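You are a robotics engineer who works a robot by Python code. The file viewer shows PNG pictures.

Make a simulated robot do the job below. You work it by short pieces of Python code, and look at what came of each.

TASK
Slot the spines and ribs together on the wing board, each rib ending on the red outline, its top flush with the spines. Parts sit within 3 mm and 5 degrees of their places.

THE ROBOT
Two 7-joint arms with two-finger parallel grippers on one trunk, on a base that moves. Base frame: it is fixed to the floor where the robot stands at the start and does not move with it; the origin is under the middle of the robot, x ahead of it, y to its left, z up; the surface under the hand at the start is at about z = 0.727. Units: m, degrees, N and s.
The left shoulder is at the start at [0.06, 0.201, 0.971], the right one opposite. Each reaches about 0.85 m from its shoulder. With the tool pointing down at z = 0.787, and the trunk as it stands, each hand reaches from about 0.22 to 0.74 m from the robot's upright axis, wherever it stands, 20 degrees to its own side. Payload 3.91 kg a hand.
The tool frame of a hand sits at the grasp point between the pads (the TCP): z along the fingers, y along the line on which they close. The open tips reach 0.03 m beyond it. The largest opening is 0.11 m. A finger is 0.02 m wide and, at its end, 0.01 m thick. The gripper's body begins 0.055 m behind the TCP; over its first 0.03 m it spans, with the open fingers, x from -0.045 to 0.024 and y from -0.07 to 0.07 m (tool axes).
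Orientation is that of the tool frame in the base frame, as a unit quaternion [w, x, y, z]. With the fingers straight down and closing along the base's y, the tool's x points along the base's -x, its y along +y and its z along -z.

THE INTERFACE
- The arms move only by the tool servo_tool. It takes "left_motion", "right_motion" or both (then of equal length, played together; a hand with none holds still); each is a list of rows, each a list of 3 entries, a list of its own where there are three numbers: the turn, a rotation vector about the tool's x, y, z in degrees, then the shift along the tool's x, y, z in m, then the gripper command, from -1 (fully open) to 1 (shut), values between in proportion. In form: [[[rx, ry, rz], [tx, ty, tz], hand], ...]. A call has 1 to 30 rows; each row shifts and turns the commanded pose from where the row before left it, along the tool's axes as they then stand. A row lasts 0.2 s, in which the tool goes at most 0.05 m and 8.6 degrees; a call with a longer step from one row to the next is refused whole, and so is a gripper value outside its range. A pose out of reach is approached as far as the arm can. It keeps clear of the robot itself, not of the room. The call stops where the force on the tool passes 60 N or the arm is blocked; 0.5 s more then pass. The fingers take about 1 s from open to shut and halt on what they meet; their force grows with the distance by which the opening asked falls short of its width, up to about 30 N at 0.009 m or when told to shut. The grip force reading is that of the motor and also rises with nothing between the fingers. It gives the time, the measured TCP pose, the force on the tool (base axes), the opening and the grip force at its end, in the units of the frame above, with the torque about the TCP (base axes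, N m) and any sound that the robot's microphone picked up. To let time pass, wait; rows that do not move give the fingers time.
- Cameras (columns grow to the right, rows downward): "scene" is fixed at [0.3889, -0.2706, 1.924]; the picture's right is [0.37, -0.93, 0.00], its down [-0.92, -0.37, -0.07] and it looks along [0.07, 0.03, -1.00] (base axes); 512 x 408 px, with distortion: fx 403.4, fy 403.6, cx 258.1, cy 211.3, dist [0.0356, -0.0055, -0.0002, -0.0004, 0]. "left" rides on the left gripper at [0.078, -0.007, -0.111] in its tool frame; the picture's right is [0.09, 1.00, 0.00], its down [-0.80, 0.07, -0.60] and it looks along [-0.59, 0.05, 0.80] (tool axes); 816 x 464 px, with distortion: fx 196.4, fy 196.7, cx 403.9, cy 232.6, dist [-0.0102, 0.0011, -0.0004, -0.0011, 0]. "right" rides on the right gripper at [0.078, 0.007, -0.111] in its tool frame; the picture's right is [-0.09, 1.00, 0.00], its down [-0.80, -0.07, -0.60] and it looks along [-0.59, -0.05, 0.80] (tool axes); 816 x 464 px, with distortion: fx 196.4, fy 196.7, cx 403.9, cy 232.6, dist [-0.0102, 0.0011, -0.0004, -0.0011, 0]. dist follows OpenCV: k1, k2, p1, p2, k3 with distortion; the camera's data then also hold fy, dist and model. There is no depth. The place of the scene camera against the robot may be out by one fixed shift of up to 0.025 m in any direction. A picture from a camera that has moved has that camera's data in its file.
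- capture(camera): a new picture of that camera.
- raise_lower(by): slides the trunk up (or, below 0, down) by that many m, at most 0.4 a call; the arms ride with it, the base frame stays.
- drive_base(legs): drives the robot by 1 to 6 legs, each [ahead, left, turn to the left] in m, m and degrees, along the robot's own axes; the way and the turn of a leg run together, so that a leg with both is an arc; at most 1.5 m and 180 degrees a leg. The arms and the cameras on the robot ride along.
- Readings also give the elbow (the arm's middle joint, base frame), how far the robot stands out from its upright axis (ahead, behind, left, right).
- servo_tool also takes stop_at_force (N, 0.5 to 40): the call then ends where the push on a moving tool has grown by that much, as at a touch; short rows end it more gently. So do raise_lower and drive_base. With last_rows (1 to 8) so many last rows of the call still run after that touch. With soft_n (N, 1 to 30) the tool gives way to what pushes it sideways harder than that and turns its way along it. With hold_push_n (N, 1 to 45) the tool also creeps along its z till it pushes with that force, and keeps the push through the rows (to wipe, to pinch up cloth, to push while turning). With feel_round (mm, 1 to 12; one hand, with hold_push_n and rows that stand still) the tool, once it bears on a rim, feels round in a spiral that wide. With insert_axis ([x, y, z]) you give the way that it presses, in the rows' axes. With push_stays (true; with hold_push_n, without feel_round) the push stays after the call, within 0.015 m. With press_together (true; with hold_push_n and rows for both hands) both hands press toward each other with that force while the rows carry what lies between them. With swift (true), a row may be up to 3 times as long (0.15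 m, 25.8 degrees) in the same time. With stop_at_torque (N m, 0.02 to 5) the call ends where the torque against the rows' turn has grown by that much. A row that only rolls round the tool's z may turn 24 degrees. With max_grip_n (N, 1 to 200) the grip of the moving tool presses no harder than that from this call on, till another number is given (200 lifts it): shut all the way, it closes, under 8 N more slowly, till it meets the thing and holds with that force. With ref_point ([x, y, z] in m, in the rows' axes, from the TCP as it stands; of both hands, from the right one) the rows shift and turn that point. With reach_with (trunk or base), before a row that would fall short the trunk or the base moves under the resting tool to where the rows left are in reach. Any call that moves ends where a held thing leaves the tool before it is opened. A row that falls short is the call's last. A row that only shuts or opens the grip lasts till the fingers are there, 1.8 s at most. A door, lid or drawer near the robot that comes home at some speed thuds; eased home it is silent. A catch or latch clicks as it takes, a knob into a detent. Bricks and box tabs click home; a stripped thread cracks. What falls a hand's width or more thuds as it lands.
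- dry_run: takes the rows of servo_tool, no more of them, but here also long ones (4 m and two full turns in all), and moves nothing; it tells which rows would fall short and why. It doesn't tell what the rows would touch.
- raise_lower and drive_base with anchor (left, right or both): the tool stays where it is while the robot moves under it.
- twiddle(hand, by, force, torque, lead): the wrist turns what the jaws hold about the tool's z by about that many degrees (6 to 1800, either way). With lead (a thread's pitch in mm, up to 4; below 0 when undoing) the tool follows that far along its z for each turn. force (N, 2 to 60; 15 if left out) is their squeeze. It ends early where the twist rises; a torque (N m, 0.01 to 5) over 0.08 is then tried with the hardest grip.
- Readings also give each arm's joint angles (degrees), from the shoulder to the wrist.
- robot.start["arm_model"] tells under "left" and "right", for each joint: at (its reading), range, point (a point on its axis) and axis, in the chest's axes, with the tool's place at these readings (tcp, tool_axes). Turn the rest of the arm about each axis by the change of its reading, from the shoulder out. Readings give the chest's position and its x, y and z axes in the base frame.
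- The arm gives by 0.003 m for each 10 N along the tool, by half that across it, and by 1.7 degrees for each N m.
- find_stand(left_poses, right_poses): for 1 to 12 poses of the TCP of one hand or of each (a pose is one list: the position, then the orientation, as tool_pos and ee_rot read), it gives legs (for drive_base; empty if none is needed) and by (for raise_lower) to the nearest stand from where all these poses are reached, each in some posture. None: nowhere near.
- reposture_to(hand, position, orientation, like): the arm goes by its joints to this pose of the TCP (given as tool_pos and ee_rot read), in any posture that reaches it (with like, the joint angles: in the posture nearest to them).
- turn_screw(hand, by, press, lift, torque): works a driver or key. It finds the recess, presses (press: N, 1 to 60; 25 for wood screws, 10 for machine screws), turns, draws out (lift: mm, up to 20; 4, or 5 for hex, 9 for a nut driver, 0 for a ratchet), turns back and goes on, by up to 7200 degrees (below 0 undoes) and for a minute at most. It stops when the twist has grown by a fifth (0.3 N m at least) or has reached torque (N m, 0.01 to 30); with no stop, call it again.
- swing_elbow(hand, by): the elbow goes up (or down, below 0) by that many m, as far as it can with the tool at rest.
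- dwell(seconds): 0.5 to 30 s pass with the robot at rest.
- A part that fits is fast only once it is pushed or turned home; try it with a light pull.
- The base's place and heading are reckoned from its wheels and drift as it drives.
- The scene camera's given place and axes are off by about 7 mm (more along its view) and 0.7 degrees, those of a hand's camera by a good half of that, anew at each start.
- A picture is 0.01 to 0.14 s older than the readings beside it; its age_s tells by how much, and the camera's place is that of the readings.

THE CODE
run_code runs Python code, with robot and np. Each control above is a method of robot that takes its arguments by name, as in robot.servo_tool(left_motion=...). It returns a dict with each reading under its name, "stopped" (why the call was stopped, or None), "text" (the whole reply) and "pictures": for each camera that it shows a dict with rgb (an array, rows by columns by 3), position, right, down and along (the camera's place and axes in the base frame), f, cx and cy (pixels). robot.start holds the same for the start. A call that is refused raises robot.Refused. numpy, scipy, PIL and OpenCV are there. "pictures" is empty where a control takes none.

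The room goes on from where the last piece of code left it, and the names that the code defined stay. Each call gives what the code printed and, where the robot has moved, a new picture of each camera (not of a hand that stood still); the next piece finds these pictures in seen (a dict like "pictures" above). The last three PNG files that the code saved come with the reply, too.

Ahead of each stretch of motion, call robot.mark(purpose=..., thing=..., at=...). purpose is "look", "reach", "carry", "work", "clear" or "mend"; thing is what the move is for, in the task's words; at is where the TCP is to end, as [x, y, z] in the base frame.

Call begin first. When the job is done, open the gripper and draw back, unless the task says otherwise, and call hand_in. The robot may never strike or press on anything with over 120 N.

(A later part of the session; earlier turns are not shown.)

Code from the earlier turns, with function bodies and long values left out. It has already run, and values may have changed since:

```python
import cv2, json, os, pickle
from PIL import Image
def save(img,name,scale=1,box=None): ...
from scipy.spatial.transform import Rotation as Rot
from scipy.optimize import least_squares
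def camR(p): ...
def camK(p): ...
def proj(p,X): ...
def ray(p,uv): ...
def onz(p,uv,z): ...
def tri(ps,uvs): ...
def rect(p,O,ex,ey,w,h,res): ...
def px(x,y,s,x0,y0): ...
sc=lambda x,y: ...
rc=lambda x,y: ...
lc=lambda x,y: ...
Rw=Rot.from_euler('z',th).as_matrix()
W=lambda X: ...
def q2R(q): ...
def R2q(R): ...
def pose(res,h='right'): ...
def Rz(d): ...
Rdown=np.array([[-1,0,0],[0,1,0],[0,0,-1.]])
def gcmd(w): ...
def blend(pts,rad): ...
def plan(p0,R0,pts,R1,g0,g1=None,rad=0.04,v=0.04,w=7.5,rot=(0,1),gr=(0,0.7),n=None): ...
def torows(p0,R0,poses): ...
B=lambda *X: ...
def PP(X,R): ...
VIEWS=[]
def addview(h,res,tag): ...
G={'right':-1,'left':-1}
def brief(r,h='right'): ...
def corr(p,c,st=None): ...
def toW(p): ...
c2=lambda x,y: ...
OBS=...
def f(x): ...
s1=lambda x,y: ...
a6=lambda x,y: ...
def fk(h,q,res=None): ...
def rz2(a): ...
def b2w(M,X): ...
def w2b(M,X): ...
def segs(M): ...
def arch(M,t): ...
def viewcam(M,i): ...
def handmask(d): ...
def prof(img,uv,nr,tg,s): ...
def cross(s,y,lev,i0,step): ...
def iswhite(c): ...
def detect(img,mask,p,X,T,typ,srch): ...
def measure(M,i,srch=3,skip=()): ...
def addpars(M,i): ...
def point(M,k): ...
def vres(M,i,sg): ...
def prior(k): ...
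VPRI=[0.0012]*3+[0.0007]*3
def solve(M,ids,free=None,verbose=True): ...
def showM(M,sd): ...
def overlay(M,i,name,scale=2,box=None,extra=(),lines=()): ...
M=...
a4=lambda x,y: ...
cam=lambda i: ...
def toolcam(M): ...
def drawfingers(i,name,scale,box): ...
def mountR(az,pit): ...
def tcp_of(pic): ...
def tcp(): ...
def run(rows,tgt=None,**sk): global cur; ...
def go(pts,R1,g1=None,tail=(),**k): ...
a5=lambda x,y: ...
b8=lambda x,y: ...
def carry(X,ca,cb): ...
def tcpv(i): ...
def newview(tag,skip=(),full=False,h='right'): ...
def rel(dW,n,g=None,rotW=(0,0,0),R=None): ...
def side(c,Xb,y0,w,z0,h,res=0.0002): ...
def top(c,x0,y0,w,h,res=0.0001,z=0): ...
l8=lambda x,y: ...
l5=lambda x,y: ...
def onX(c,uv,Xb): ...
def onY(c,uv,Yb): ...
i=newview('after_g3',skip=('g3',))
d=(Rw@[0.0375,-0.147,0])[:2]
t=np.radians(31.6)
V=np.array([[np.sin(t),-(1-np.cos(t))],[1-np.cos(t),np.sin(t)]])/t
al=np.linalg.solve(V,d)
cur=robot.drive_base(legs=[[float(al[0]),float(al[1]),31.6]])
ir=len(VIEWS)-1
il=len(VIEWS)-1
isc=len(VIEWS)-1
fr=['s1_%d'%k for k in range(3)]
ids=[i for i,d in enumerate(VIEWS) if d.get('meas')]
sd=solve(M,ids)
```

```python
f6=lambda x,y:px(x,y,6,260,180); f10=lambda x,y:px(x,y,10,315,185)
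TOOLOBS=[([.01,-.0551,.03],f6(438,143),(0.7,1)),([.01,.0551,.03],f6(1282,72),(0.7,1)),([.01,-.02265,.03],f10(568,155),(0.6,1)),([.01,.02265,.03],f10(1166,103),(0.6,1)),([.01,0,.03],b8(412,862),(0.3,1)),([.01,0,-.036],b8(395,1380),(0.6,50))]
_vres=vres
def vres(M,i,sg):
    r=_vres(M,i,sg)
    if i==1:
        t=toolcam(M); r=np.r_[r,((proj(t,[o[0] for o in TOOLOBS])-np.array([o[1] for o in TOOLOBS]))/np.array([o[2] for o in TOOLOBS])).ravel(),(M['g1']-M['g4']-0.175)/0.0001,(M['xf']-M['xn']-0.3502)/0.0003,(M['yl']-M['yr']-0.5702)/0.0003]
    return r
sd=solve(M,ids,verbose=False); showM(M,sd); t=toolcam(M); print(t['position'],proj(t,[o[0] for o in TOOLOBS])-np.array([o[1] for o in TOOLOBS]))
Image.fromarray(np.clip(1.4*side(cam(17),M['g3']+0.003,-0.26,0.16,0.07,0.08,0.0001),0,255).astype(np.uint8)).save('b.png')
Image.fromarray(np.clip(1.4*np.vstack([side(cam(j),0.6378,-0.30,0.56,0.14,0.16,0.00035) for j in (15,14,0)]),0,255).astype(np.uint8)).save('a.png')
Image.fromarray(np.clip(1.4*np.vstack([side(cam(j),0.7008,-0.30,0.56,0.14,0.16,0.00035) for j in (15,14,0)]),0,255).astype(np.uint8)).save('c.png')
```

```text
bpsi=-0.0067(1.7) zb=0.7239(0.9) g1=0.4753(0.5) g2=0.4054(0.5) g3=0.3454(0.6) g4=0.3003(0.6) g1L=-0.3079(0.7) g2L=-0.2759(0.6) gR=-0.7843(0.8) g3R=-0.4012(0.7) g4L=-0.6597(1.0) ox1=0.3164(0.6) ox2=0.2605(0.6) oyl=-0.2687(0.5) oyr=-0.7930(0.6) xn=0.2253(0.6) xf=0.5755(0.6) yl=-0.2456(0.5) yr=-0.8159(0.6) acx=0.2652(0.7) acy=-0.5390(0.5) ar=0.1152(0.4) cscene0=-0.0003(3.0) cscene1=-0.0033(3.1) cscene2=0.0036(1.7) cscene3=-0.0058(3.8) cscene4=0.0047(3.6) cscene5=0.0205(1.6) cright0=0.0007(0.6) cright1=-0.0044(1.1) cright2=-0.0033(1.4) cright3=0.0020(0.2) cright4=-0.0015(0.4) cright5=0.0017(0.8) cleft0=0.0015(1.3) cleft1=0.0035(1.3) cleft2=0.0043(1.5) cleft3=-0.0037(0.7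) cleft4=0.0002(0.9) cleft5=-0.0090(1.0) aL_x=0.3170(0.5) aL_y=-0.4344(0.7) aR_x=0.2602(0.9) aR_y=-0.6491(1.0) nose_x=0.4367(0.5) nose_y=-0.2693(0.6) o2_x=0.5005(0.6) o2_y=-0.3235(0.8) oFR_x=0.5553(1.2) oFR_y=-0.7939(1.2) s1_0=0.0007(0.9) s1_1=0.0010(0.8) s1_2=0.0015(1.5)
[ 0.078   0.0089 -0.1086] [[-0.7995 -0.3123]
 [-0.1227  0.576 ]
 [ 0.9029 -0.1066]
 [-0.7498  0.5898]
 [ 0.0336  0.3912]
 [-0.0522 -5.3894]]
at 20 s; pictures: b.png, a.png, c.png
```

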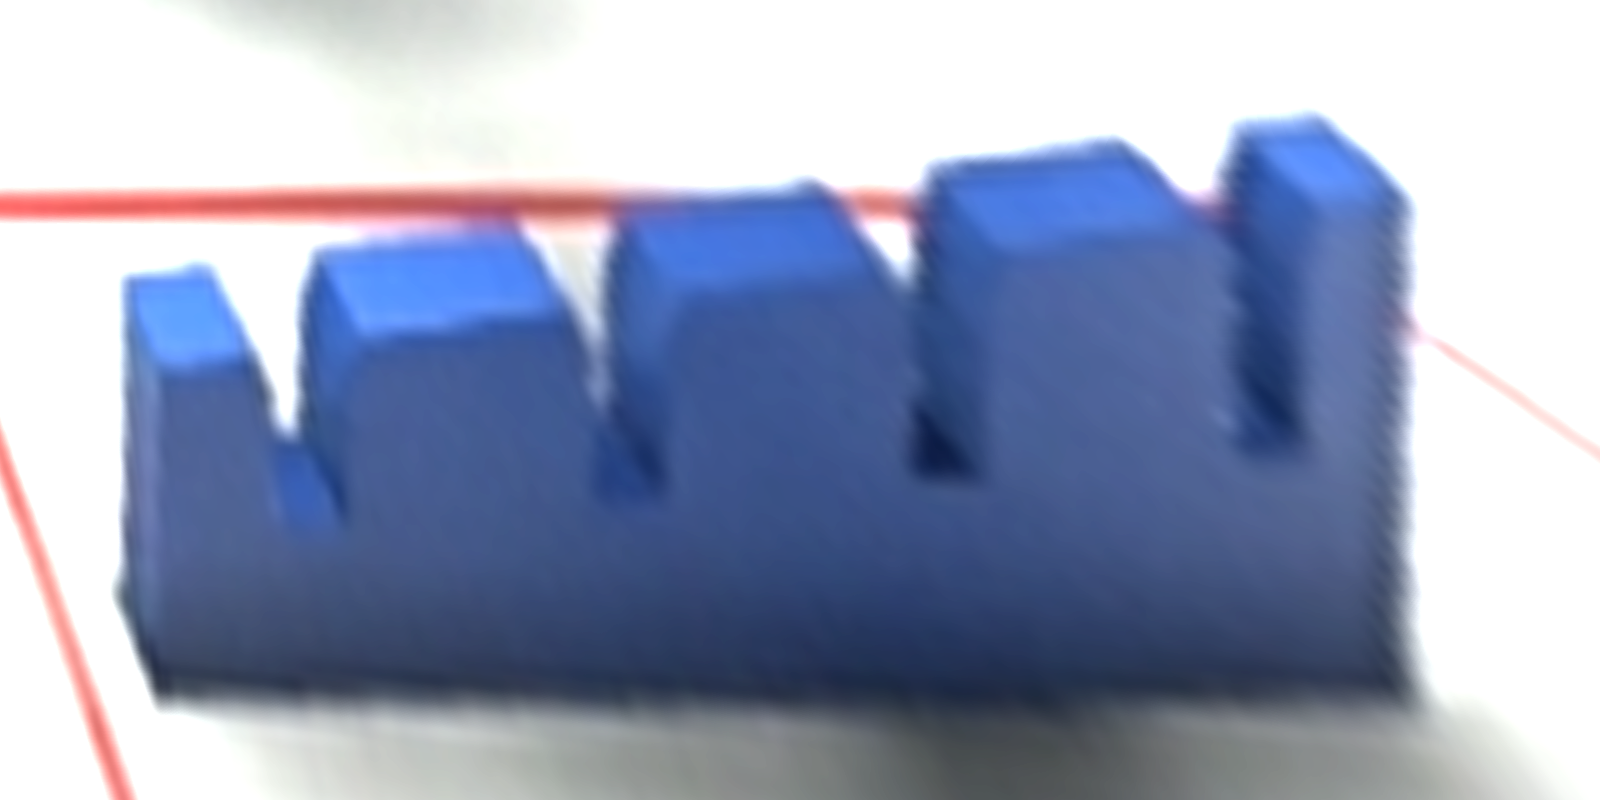

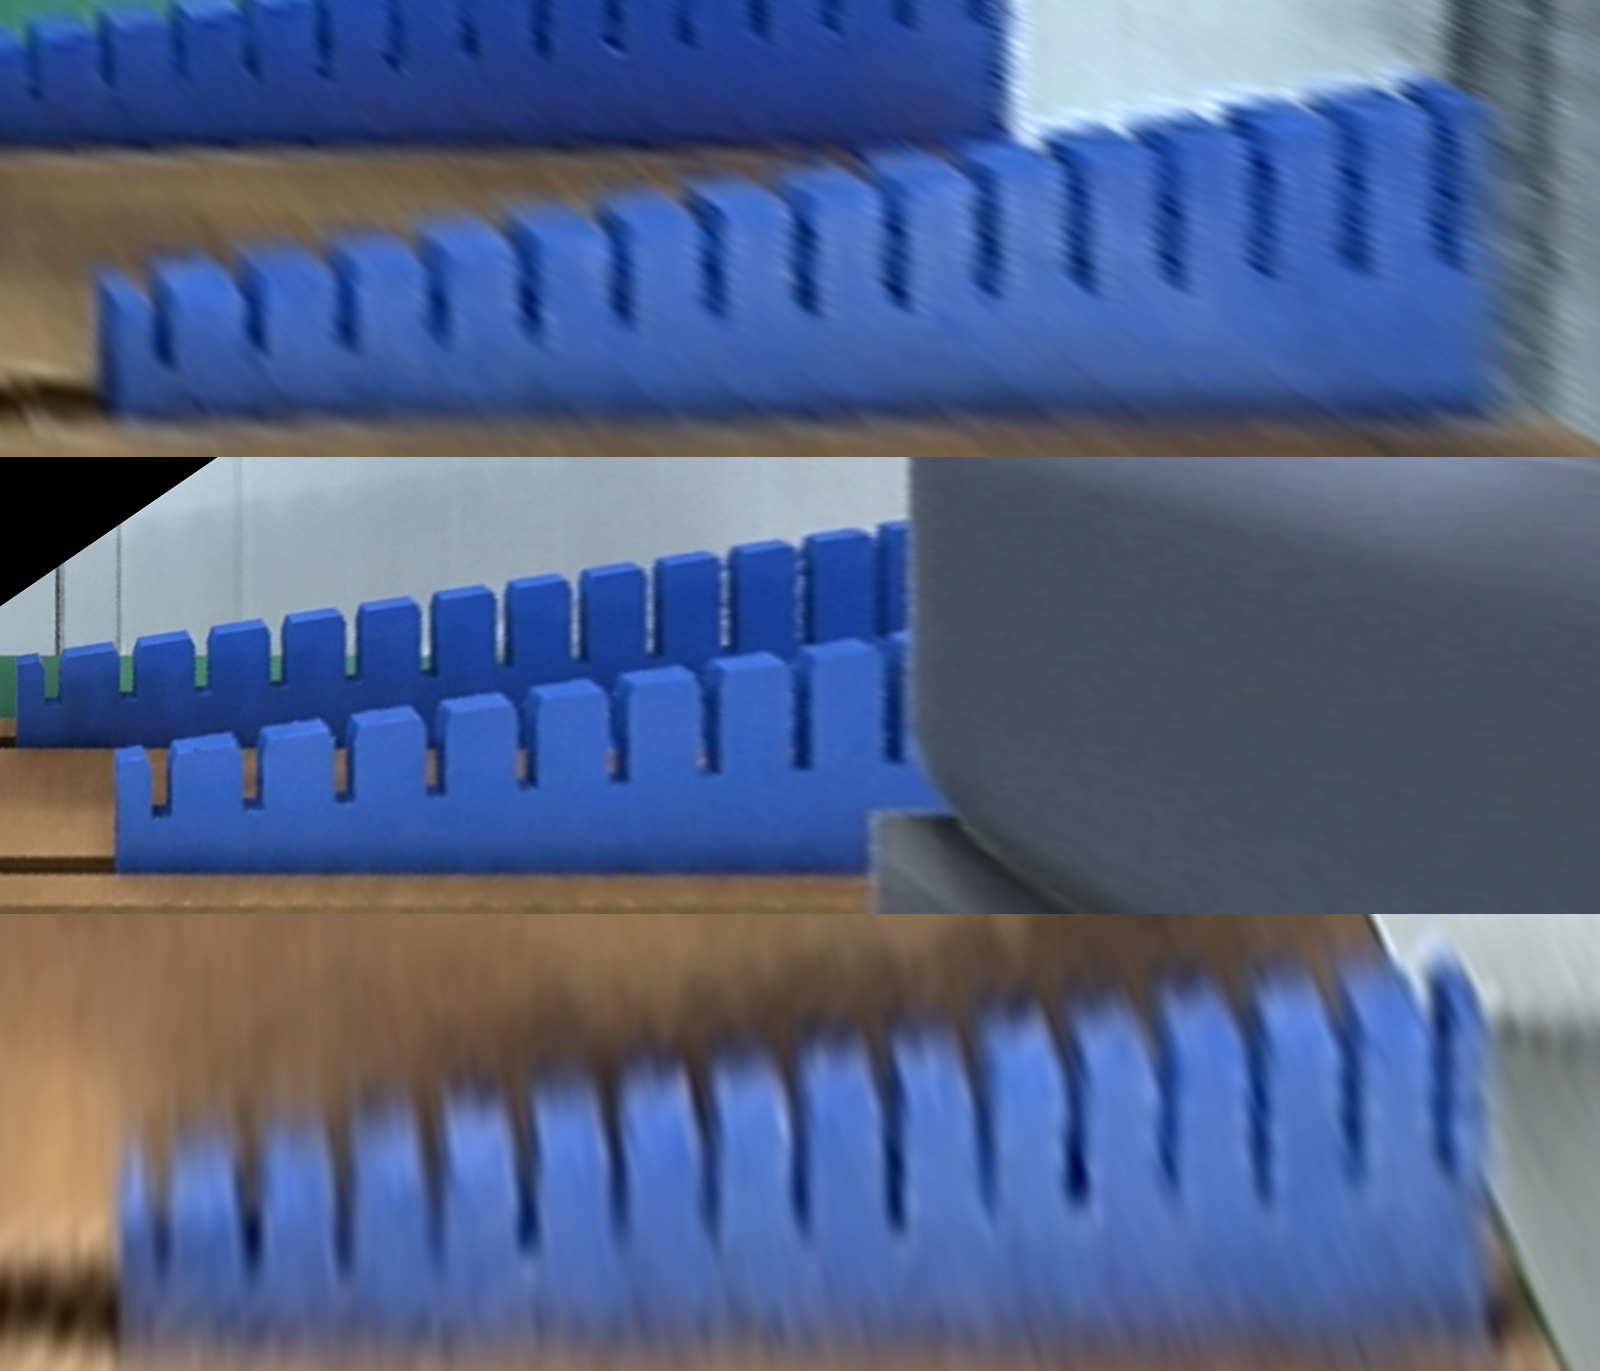

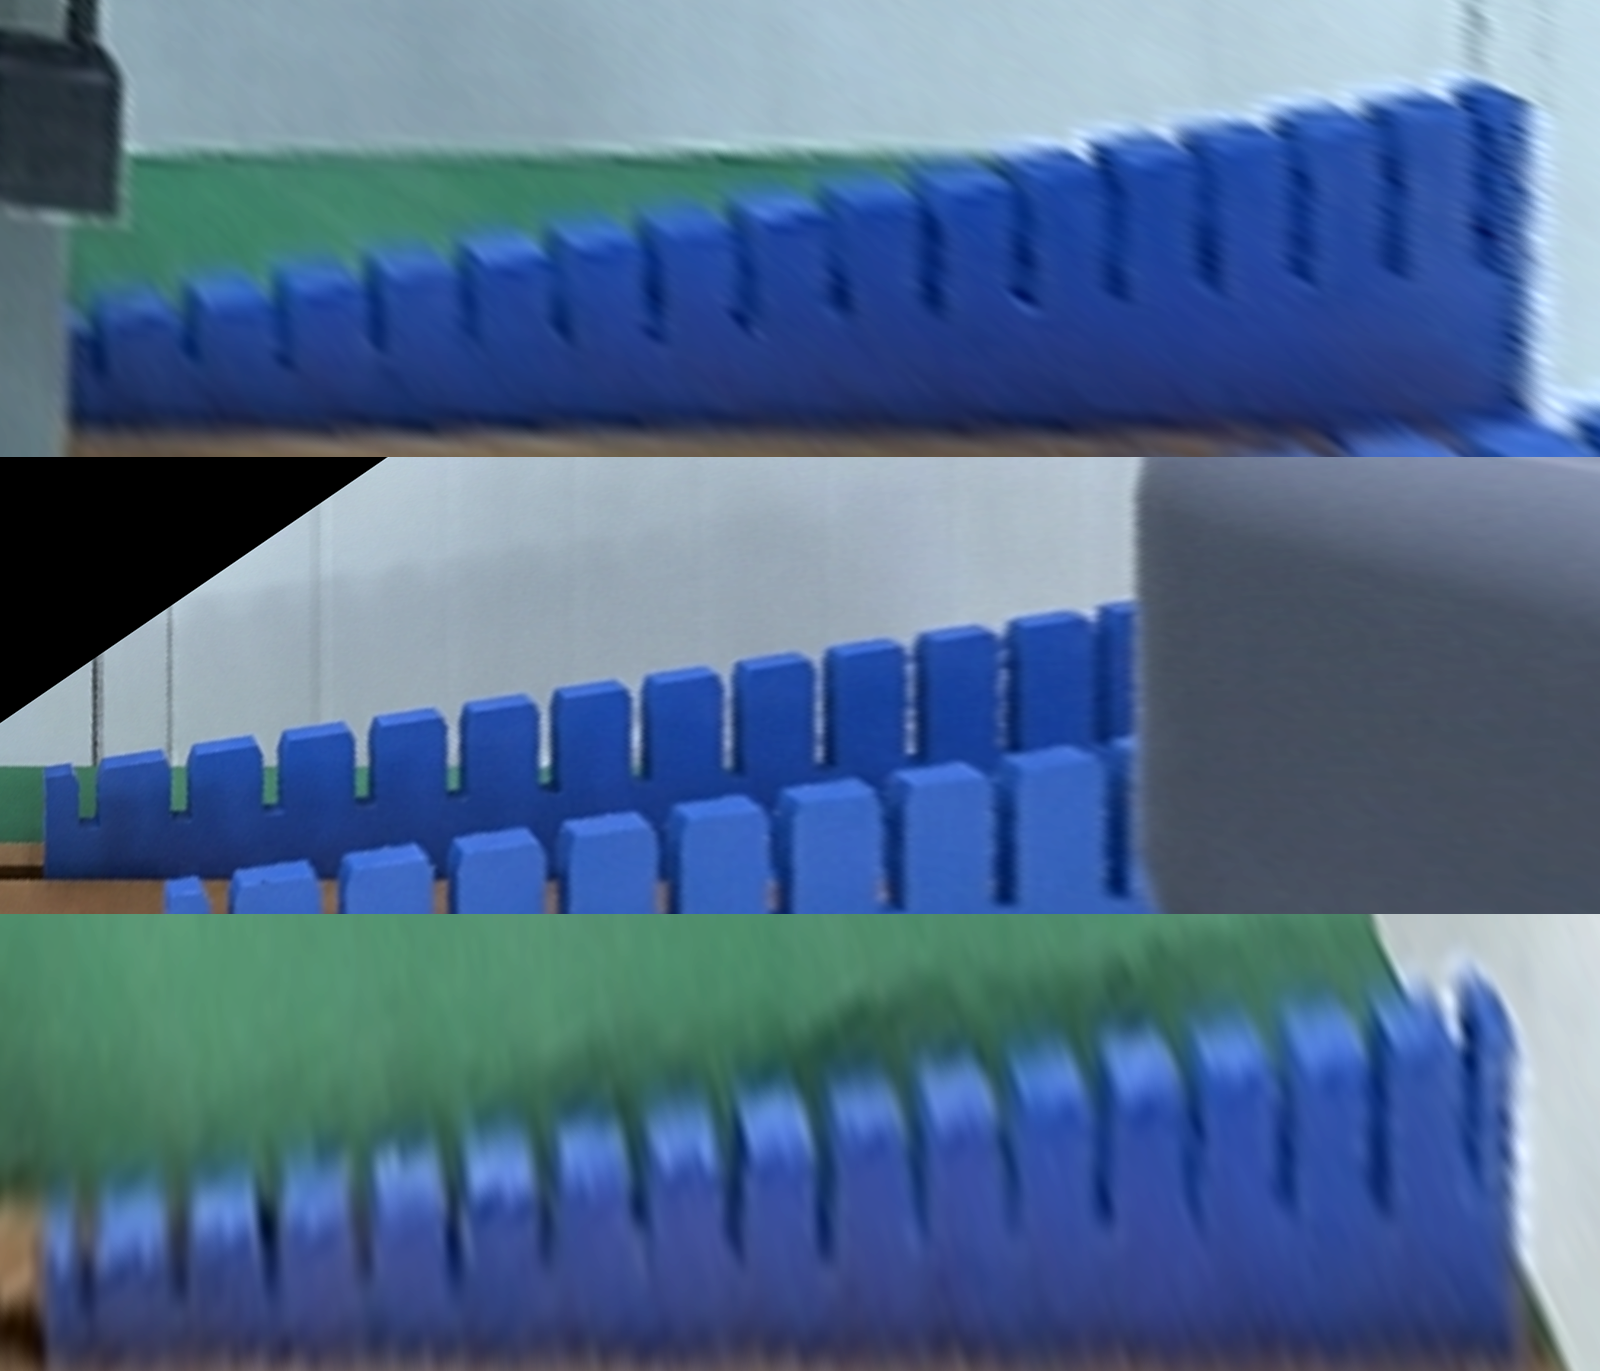

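```python
RspW=lambda:rz2(M['bpsi'])@Rz(-90)@Rdown
RribW=lambda:rz2(M['bpsi'])@Rdown
def bw(x,y,z): return b2w(M,[x,y,z])
EST=list(tcpv(17)); SKIP={'g3'}
def errstr(p,R,R1):
    return 'board %s rot %s'%((w2b(M,p)*1e3).round(1),(np.degrees(Rot.from_matrix(R@R1.T).as_rotvec())@rz2(M['bpsi'])).round(2))
def locate(tag,R1=None,quiet=False):
    addview('right',cur,tag); i=len(VIEWS)-1; addpars(M,i); fr=['v%d_%d'%(i,k) for k in range(6)]
    for s_ in (4.5,2.5):
        measure(M,i,s_,skip=SKIP)
        if VIEWS[i]['meas']: solve(M,[i],fr,verbose=False)
    p,R=tcpv(i); r=vres(M,i,segs(M))
    if not quiet: print('  view',i,tag,'n',len(r),'mad %.2f'%(np.median(np.abs(r))*1.48 if len(r) else 0),errstr(p,R,EST[1] if R1 is None else R1),'vs reckoned',((p-EST[0])@rz2(M['bpsi'])*1e3).round(1))
    EST[:]=[p,R]; return i
def call(rows,left=None,**sk):
    global cur
    if left is not None:
        n=max(len(rows),len(left)); z=lambda r:r+[[[0,0,0],[0,0,0],r[-1][2]]]*(n-len(r)); rows=z(rows); sk['left_motion']=z(left)
    cur=robot.servo_tool(right_motion=rows,**sk); G['right']=rows[-1][2]
    print('t %.1f'%cur['time'],'rows',len(rows),'F',W(cur['right_contact_force']).round(1),'T',W(cur['right_wrist_torque']).round(2),'w',cur['right_gripper_width'],'gf',cur['right_grip_force'],'j',np.round(cur['right_joint angles']).astype(int),'chest',cur['chest position'][2])
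    ex=[l[:150] for l in cur['text'].split('\n') if not l.startswith(('time','left_','right_','trunk t','robot x','stands','chest','right joints','left joints'))]
    if ex: print('   ',ex)
    return cur
def doposes(poses,left=None,dry=False,**sk):
    rows=torows(EST[0],EST[1],poses)
    if dry: print(robot.dry_run(right_motion=rows,**({'left_motion':left+[left[-1]]*0} if left and len(left)==len(rows) else {}))['text']); return
    call(rows,left,**sk); EST[:]=poses[-1][:2]; return cur
def mv(pts,R1,g1=None,left=None,dry=False,tail=(),**k):
    sk={a:k.pop(a) for a in list(k) if a in('stop_at_force','soft_n','max_grip_n','hold_push_n')}
    ps_=plan(EST[0],EST[1],pts,R1,G['right'],g1,**k)
    ps_+=[(ps_[-1][0],ps_[-1][1],ps_[-1][2] if g is None else g) for g in tail]
    return doposes(ps_,left,dry,**sk)
def grip(g): return call([[[0,0,0],[0,0,0],g]])
def mark(purpose,thing,X): robot.mark(purpose=purpose,thing=thing,at=(Rw@np.asarray(X)).tolist())
pl_,Rl_=pose(cur,'left')
lrows=torows(pl_,Rl_,plan(pl_,Rl_,[B(0.42,0.36,1.05),B(0.27,0.50,1.05)],Rl_,-1,rad=0.2,v=0.045))
print(len(lrows),robot.dry_run(left_motion=lrows)['text'])
pts=[bw(0.703,-0.0205,0.165),bw(0.703,-0.0205,0.118)]
mv(pts+[bw(0.703,-0.0205,0.07)],RspW(),dry=True)
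mark('reach','tall short spine',bw(0.703,-0.0205,0.073))
mv(pts,RspW(),left=lrows,rad=0.08,rot=(0,0.8),n=len(lrows))
i=locate('hover_s4')
il=newview('parked',skip=SKIP,h='left'); addview('scene',cur,'parked'); VIEWS[-1]['stand']=0
save(VIEWS[i]['pic']['rgb'],'a.png',5,(300,40,520,280))
```

```text
12 every row is in reach
every row is in reach
t 23.3 rows 12 F [ 1.4 -0.4  0.6] T [ 0.03 -0.01  0.01] w 0.0298 gf 0.0 j [-11  73 -15  42  -6  68 121] chest 1.0508
  view 20 hover_s4 n 2 mad 0.39 board [704.2 -18.8 118.7] rot [ 0.07 -0.08  0.24] vs reckoned [1.2 1.7 0.7]
21 left parked n 0 mad 0.00 [0. 0. 0. 0. 0. 0.]
at 23 s; pictures: scene, right, left, a.png
```

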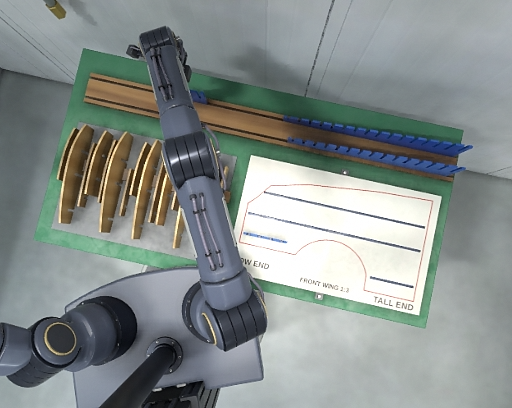

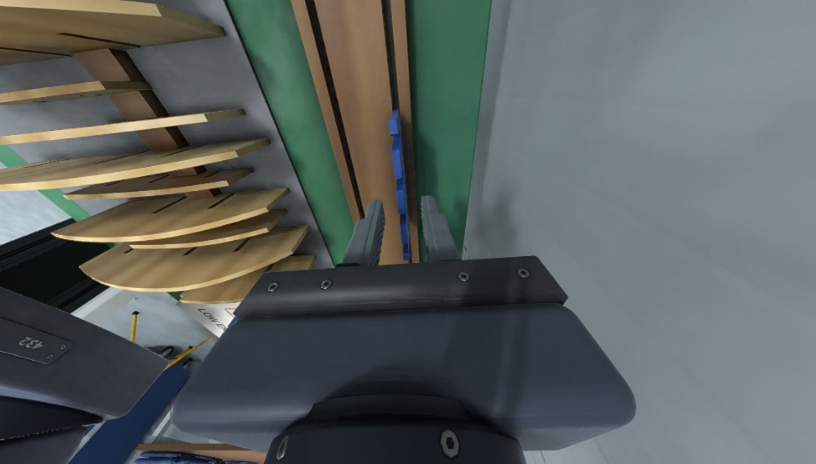

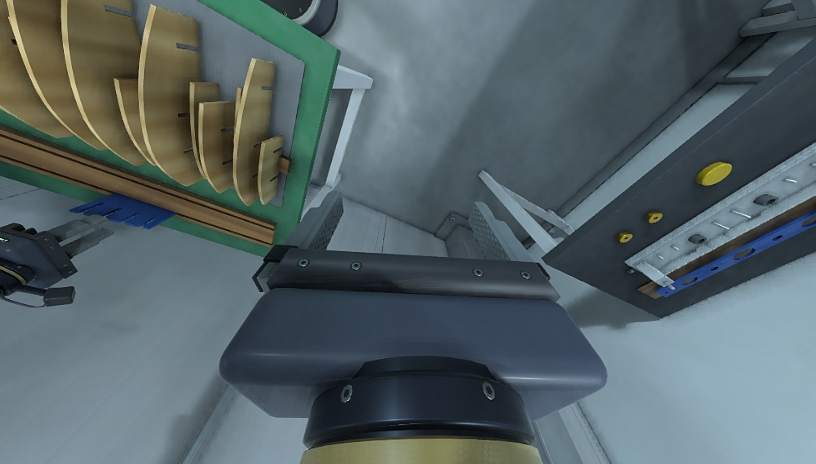

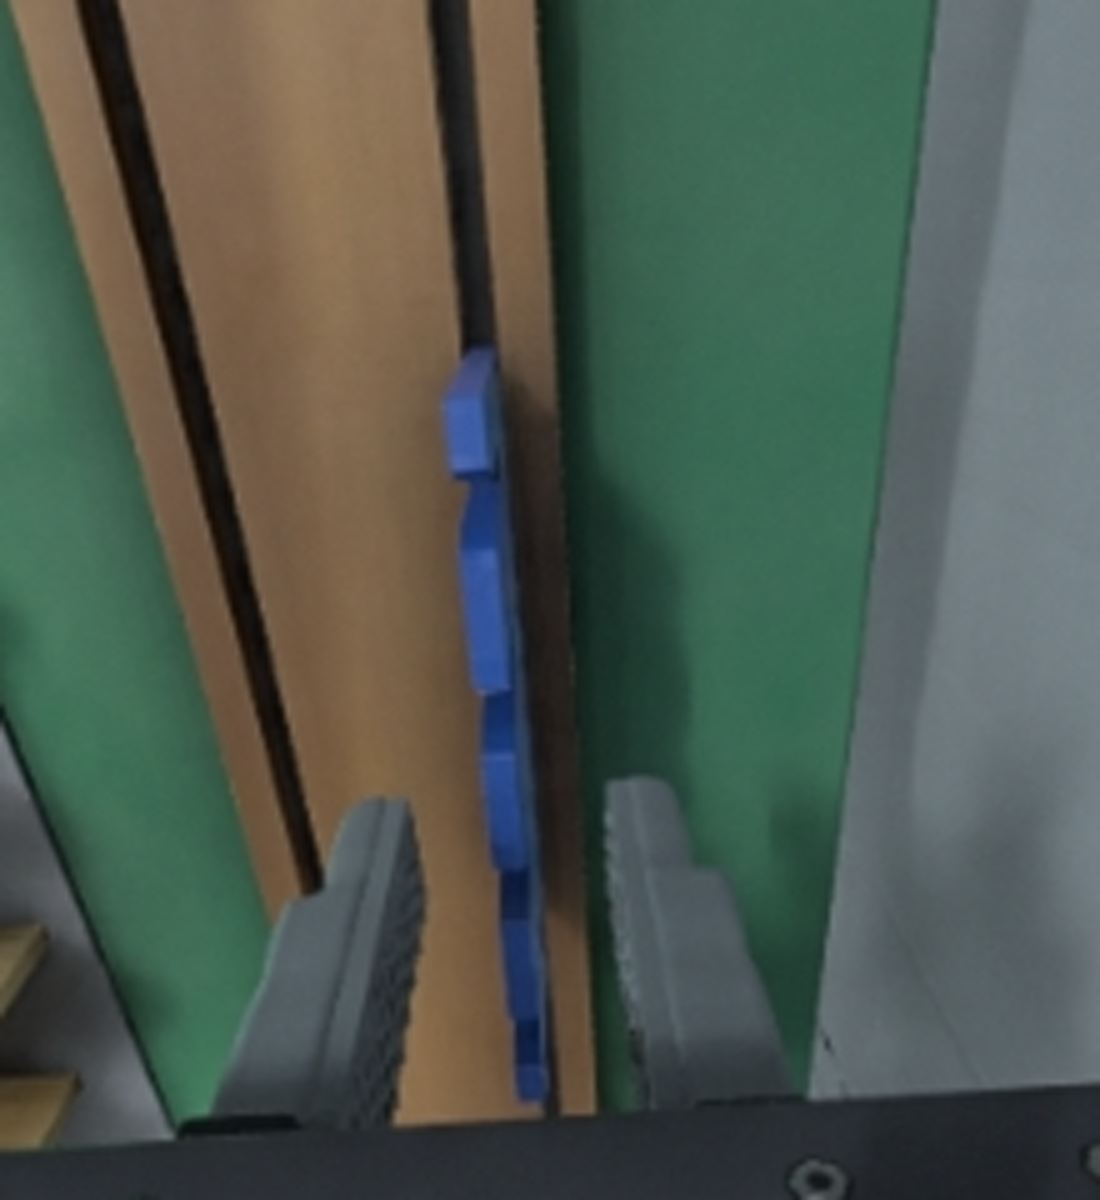

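```python
print('wall foot',w2b(M,onz(cam(0),[(5,69),(60,81),(470,173),(508,181)],0))[:,0])
tc=toolcam(M)
for uv in((636,405),(172,415),(566,298)):
    d=ray(tc,uv); print(uv,[ (tc['position']+d*(x-tc['position'][0])/d[0]).round(3) for x in(0.024,0.035)])
print('table far edge',w2b(M,onz(cam(20),[(486,10),(462,255)],M['zb']-0.02))[:,0])
s5=lambda x,y:px(x,y,5,300,40)
uv=np.array([s5(463,397),s5(493,692),s5(510,868),s5(524,1020),s5(531,1100)]); off=np.array([0,.0405,.0725,.1045,.125])
def fitsp(c,uv,off,h0,sl,x0):
    def f(x):
        X=np.stack([x[0]+x[3]*off,x[1]-off,h0+x[2]+sl*off],1); return np.r_[((proj(c,b2w(M,X))-uv)/0.4).ravel(),x[2]/0.002,x[3]/0.005]
    s=least_squares(f,x0,x_scale=.001); return s.x,s.fun.round(1)
print(fitsp(cam(20),uv,off,0.0612,0.133,[0.703,0.043,0,0]))
print('groove',w2b(M,onz(cam(20),[s5(449,10),s5(475,330)],M['zb']-0.005)))
Image.fromarray(np.clip(1.4*np.vstack([side(cam(15),0.6995,0.06,0.16,0.09,0.11,0.0002),side(cam(17),0.6995,0.06,0.16,0.09,0.11,0.0002)]),0,255).astype(np.uint8)).save('b.png')
```

```text
wall foot [0.8682 0.8704 0.8598 0.86  ]
(636, 405) [array([ 0.024,  0.05 , -0.098]), array([ 0.035,  0.042, -0.1  ])]
(172, 415) [array([ 0.024, -0.048, -0.098]), array([ 0.035, -0.037, -0.1  ])]
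(566, 298) [array([ 0.024,  0.052, -0.073]), array([ 0.035,  0.044, -0.08 ])]
table far edge [0.7867 0.7913]
(array([0.7022, 0.0417, 0.0035, 0.0005]), array([ 0.6,  2.1, -0.6, -3.1, -0.4, -0.6, -0.1, -0.6,  0.5,  2. ,  1.7,  0.1]))
groove [[ 0.7021  0.0931 -0.005 ]
 [ 0.7013  0.0464 -0.005 ]]
at 23 s; pictures: b.png
```

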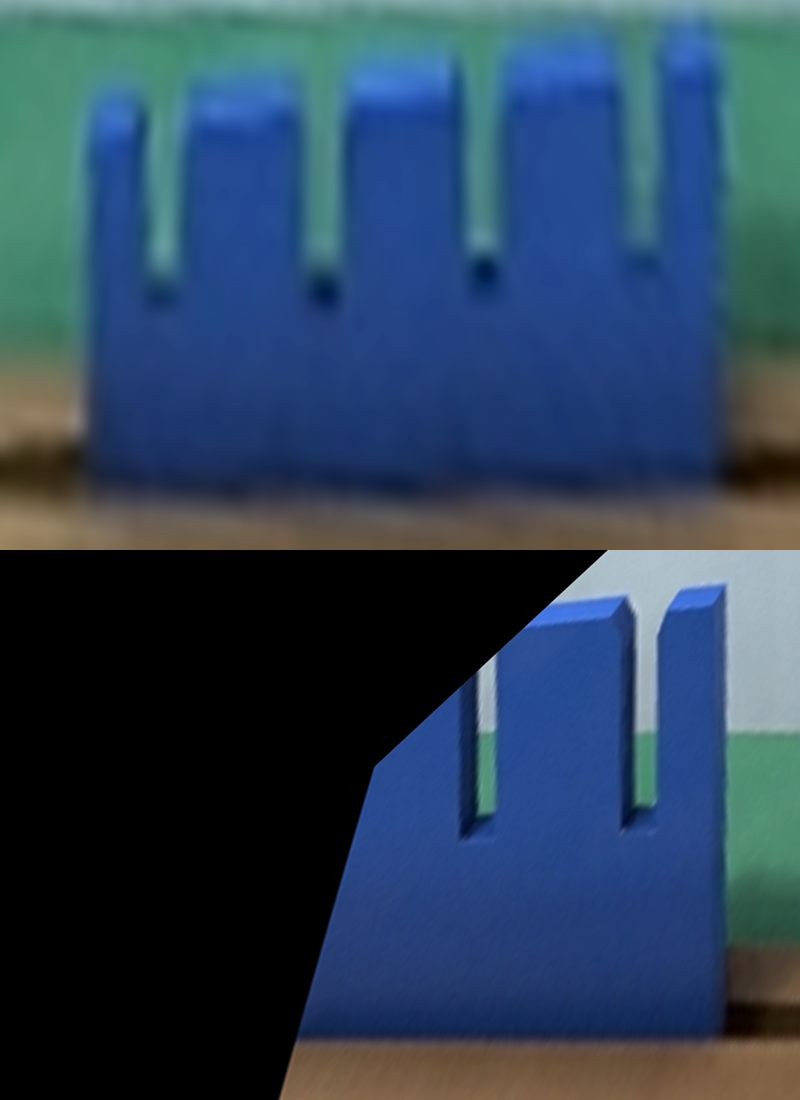

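```python
mv([bw(0.702,-0.0208,0.073)],RspW(),gcmd(0.022),v=0.018,tail=[1])
ig=locate('grip_s4')
mark('carry','tall short spine',bw(M['g4'],(M['g4L']+M['gR'])/2,0.079))
mv([EST[0]+[0,0,0.015]],EST[1],v=0.005,stop_at_force=8)
i2=locate('lift_s4')
Image.fromarray(np.hstack([cv2.resize(VIEWS[j]['pic']['rgb'][70:280,350:450],None,fx=6,fy=6,interpolation=cv2.INTER_CUBIC) for j in(ig,i2)])).save('a.png')
```

```text
t 25.2 rows 5 F [ 0.1 -0.1 -0.2] T [ 0.01 -0.02 -0.04] w 0.0053 gf 29.2 j [ -9  77 -15  41  -6  64 121] chest 1.0508
  view 23 grip_s4 n 3 mad 0.20 board [700.1 -21.5  72.5] rot [-0.21  0.07 -0.33] vs reckoned [-1.9 -0.7 -0.5]
t 26.4 rows 4 F [ 0.8 -0.3 -1.3] T [0.   0.   0.01] w 0.0052 gf 29.8 j [-10  76 -15  42  -6  65 121] chest 1.0508
  view 24 lift_s4 n 2 mad 0.29 board [700.4 -21.1  87. ] rot [-0.09  0.06 -0.03] vs reckoned [ 0.3  0.4 -0.5]
at 26 s; pictures: scene, right, a.png
```

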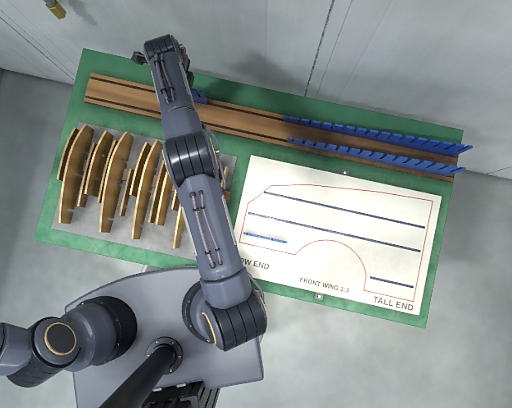

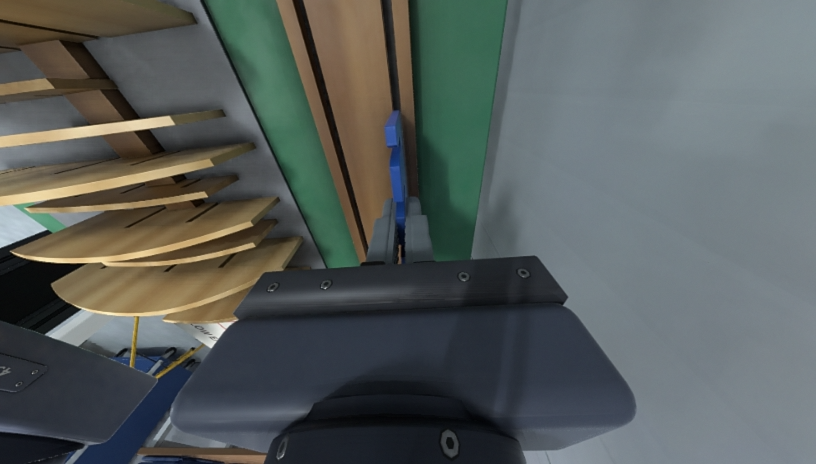

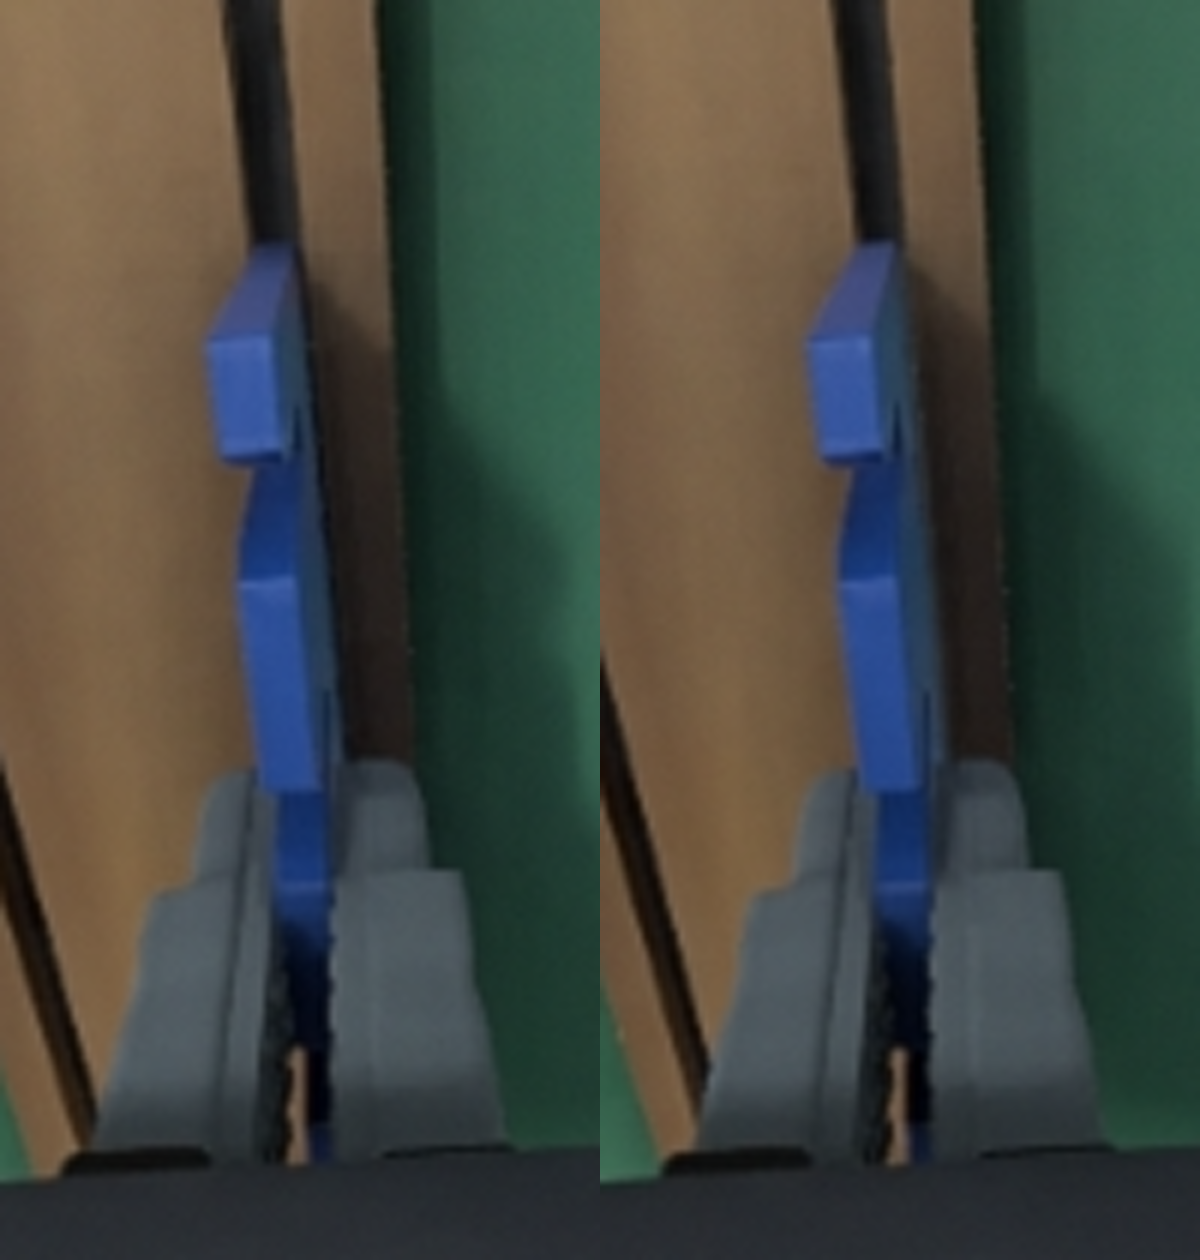

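```python
yc=(M['g4L']+M['gR'])/2
mv([bw(0.70,-0.03,0.16),bw(0.56,-0.40,0.16),bw(M['g4'],yc,0.16),bw(M['g4'],yc,0.101)],RspW(),rad=[0.06,0.15,0.06],v=0.045)
SKIP={'g3','g4'}
i=locate('hover_g4',RspW())
Image.fromarray(np.hstack([cv2.resize(VIEWS[j]['pic']['rgb'][70:280,350:450],None,fx=6,fy=6,interpolation=cv2.INTER_CUBIC) for j in(i2,i)])).save('a.png')
overlay(M,i,'b.png',3,(180,0,680,300))
```

```text
t 28.0 rows 22 F [-0.2 -0.2 -0.4] T [ 0.   -0.03  0.01] w 0.0 gf 23.3 j [ -8  52 -16  72  -9  57 116] chest 1.0514
    ['stopped in row 6 (right hand): the held thing left the tool; the commanded pose is now the measured one']
  view 25 hover_g4 n 58 mad 0.29 board [ 661.1 -134.9  160.7] rot [-0.19 -0.08 -0.39] vs reckoned [360.8 587.1  59.7]
at 28 s; pictures: scene, right, a.png, b.png
```

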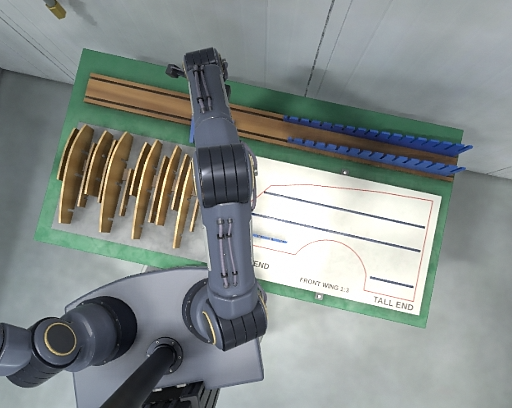

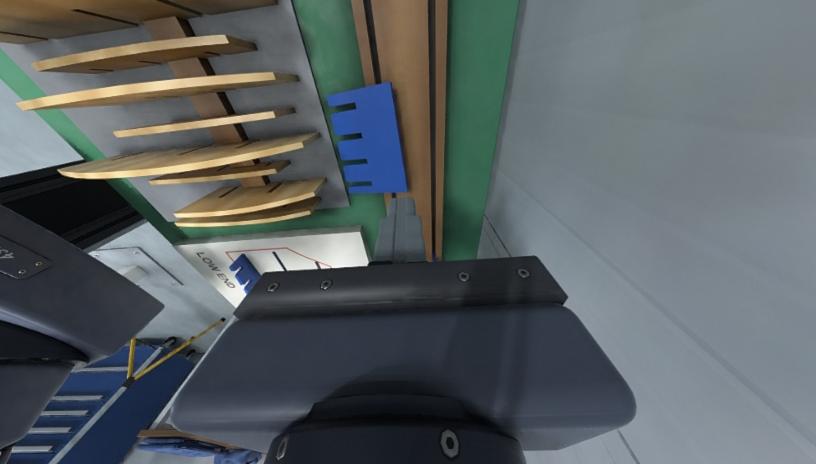

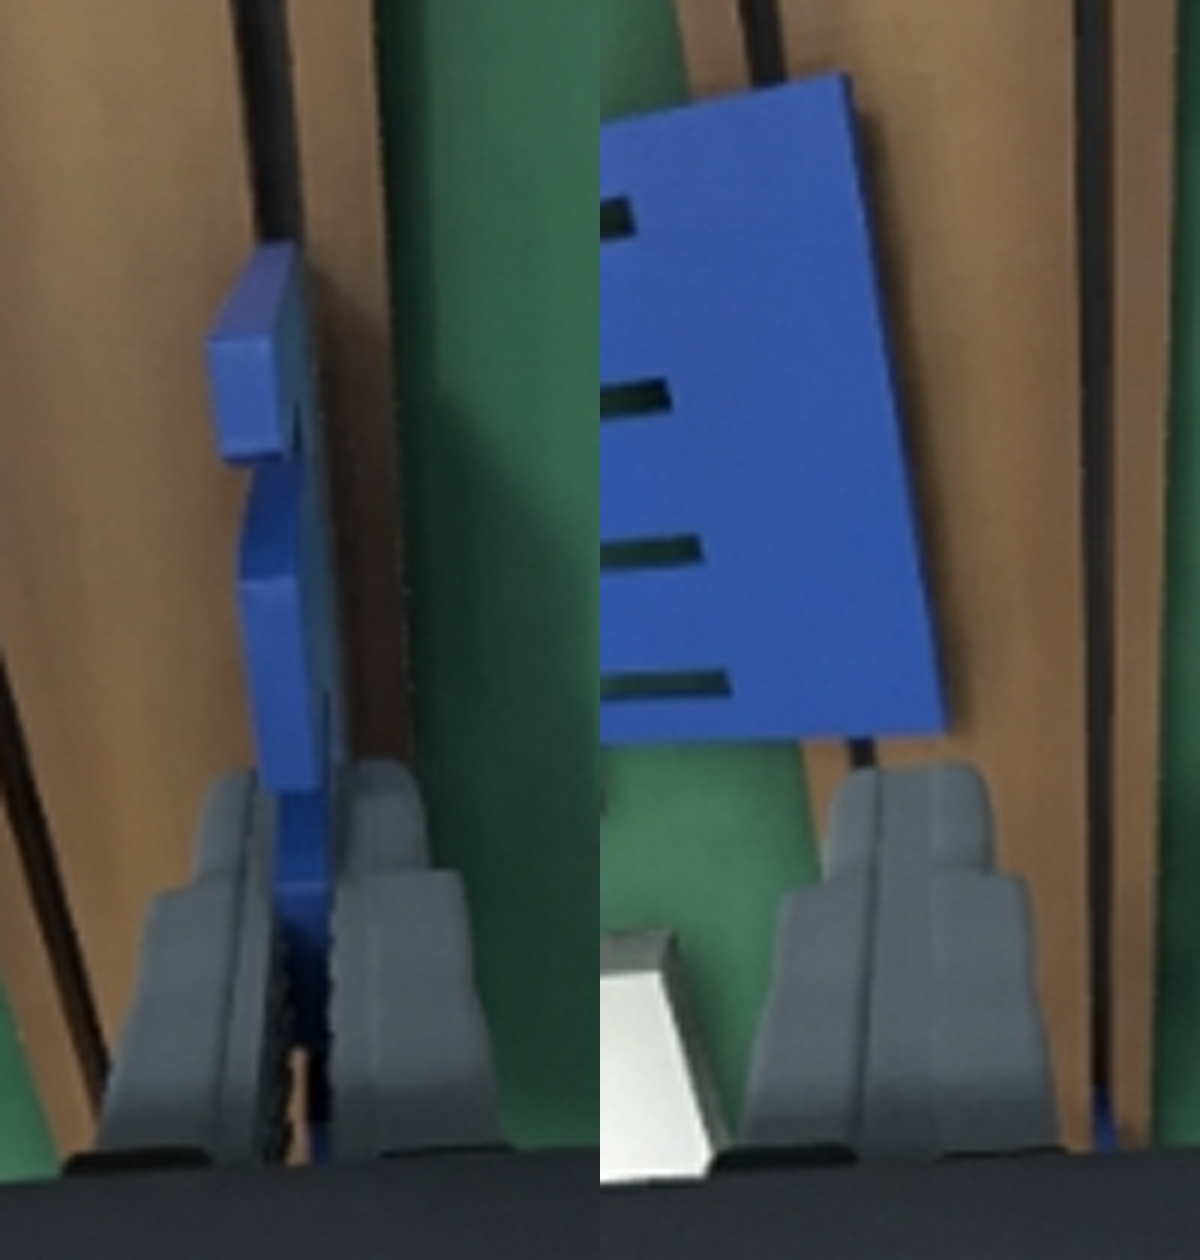

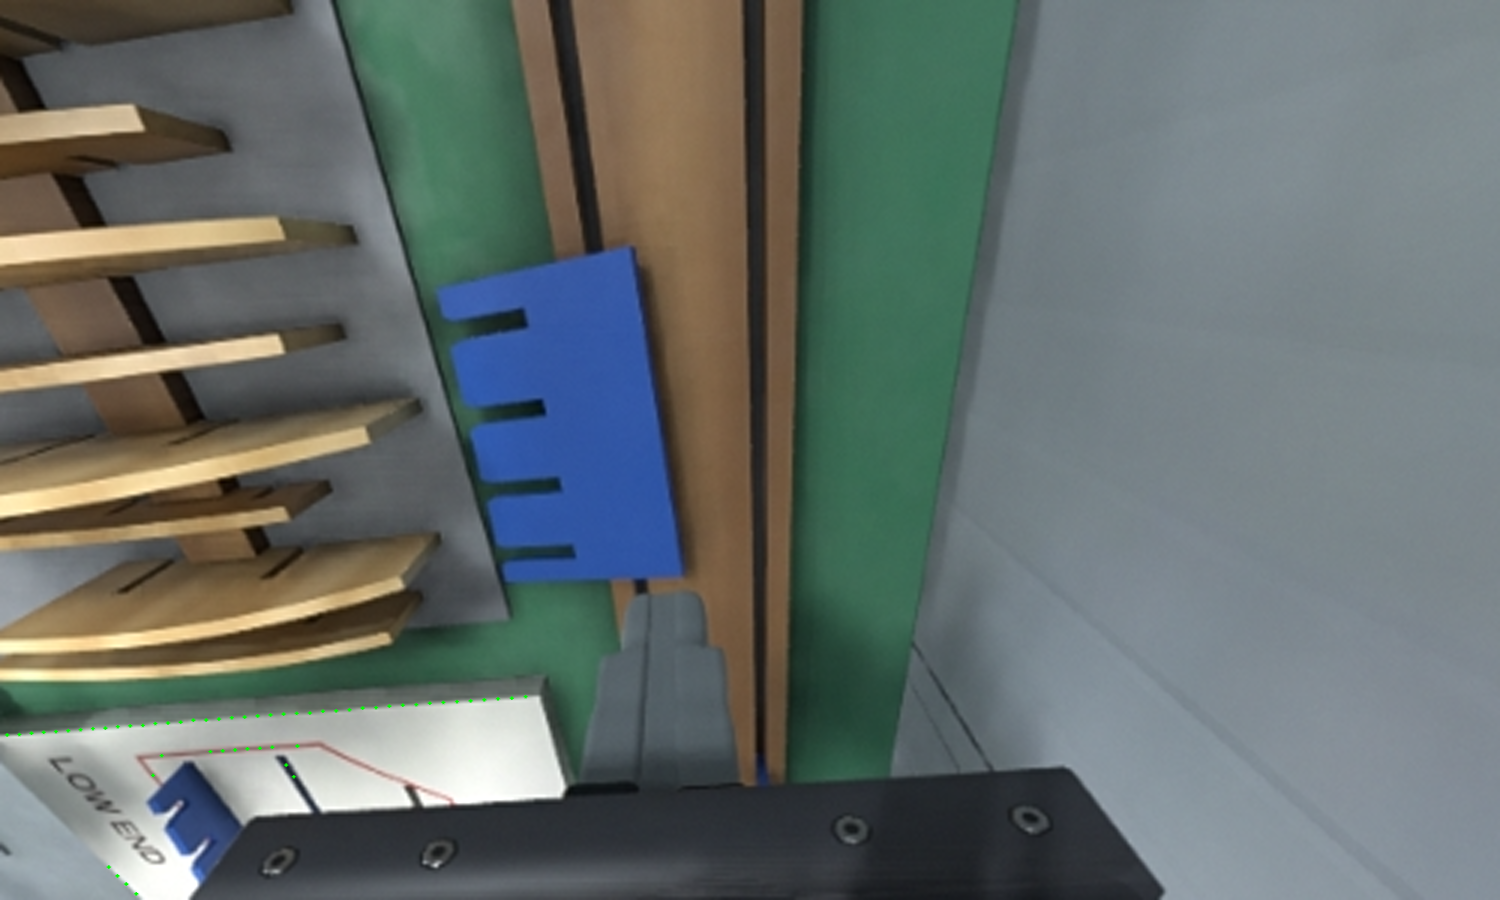

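```python
print(cur['text'])
il=newview('fallen',skip=SKIP,h='left'); addview('scene',cur,'fallen'); VIEWS[-1]['stand']=0
addview('right',cur,'fallen2'); 
save(VIEWS[-1]['pic']['rgb'],'a.png',10,(305,70,435,205)); save(VIEWS[il]['pic']['rgb'],'b.png',7,(0,110,230,260)); print(il,len(VIEWS))
```

```text
time: 28.0
left_tool_pos: [0.1835, 0.5387, 1.0509]
left_ee_rot: [-0.001, -0.27, 0.963, -0.001]
left_contact_force: [0.2, -0.7, -0.4]
left_wrist_torque: [0.01, 0.02, -0.01]
left_gripper_width: 0.1097
left_grip_force: 0.0
left_joint angles: [21.8, 24.8, -11.8, 67.0, -12.3, 78.1, -30.6]
left_elbow: [0.0353, 0.265, 1.3241]
right_tool_pos: [0.677, -0.0245, 0.8846]
right_ee_rot: [0.002, 0.651, 0.759, -0.002]
right_contact_force: [-0.2, -0.2, -0.4]
right_wrist_torque: [0.01, -0.03, 0.01]
right_gripper_width: 0.0
right_grip_force: 23.3
right_joint angles: [-8.0, 51.5, -15.9, 72.5, -9.3, 56.6, 115.7]
right_elbow: [0.4595, -0.1729, 1.2617]
right joints allow a turn about the tool's z of: [90.0, -310.0]
trunk travel left (down, up): [-0.496, 0.094]
robot x, y, heading: [0.0617, -0.1384, 31.2]
stands out: [0.647, 0.287, 0.583, 0.291]
chest position: [0.0628, -0.1346, 1.0514]
chest axes: [[0.854, 0.5203, -0.0031], [-0.5203, 0.854, -0.0013], [0.002, 0.0028, 1.0]]
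stopped in row 6 (right hand): the held thing left the tool; the commanded pose is now the measured one
26 left fallen n 0 mad 0.00 [0. 0. 0. 0. 0. 0.]
26 29
at 28 s; pictures: a.png, b.png
```

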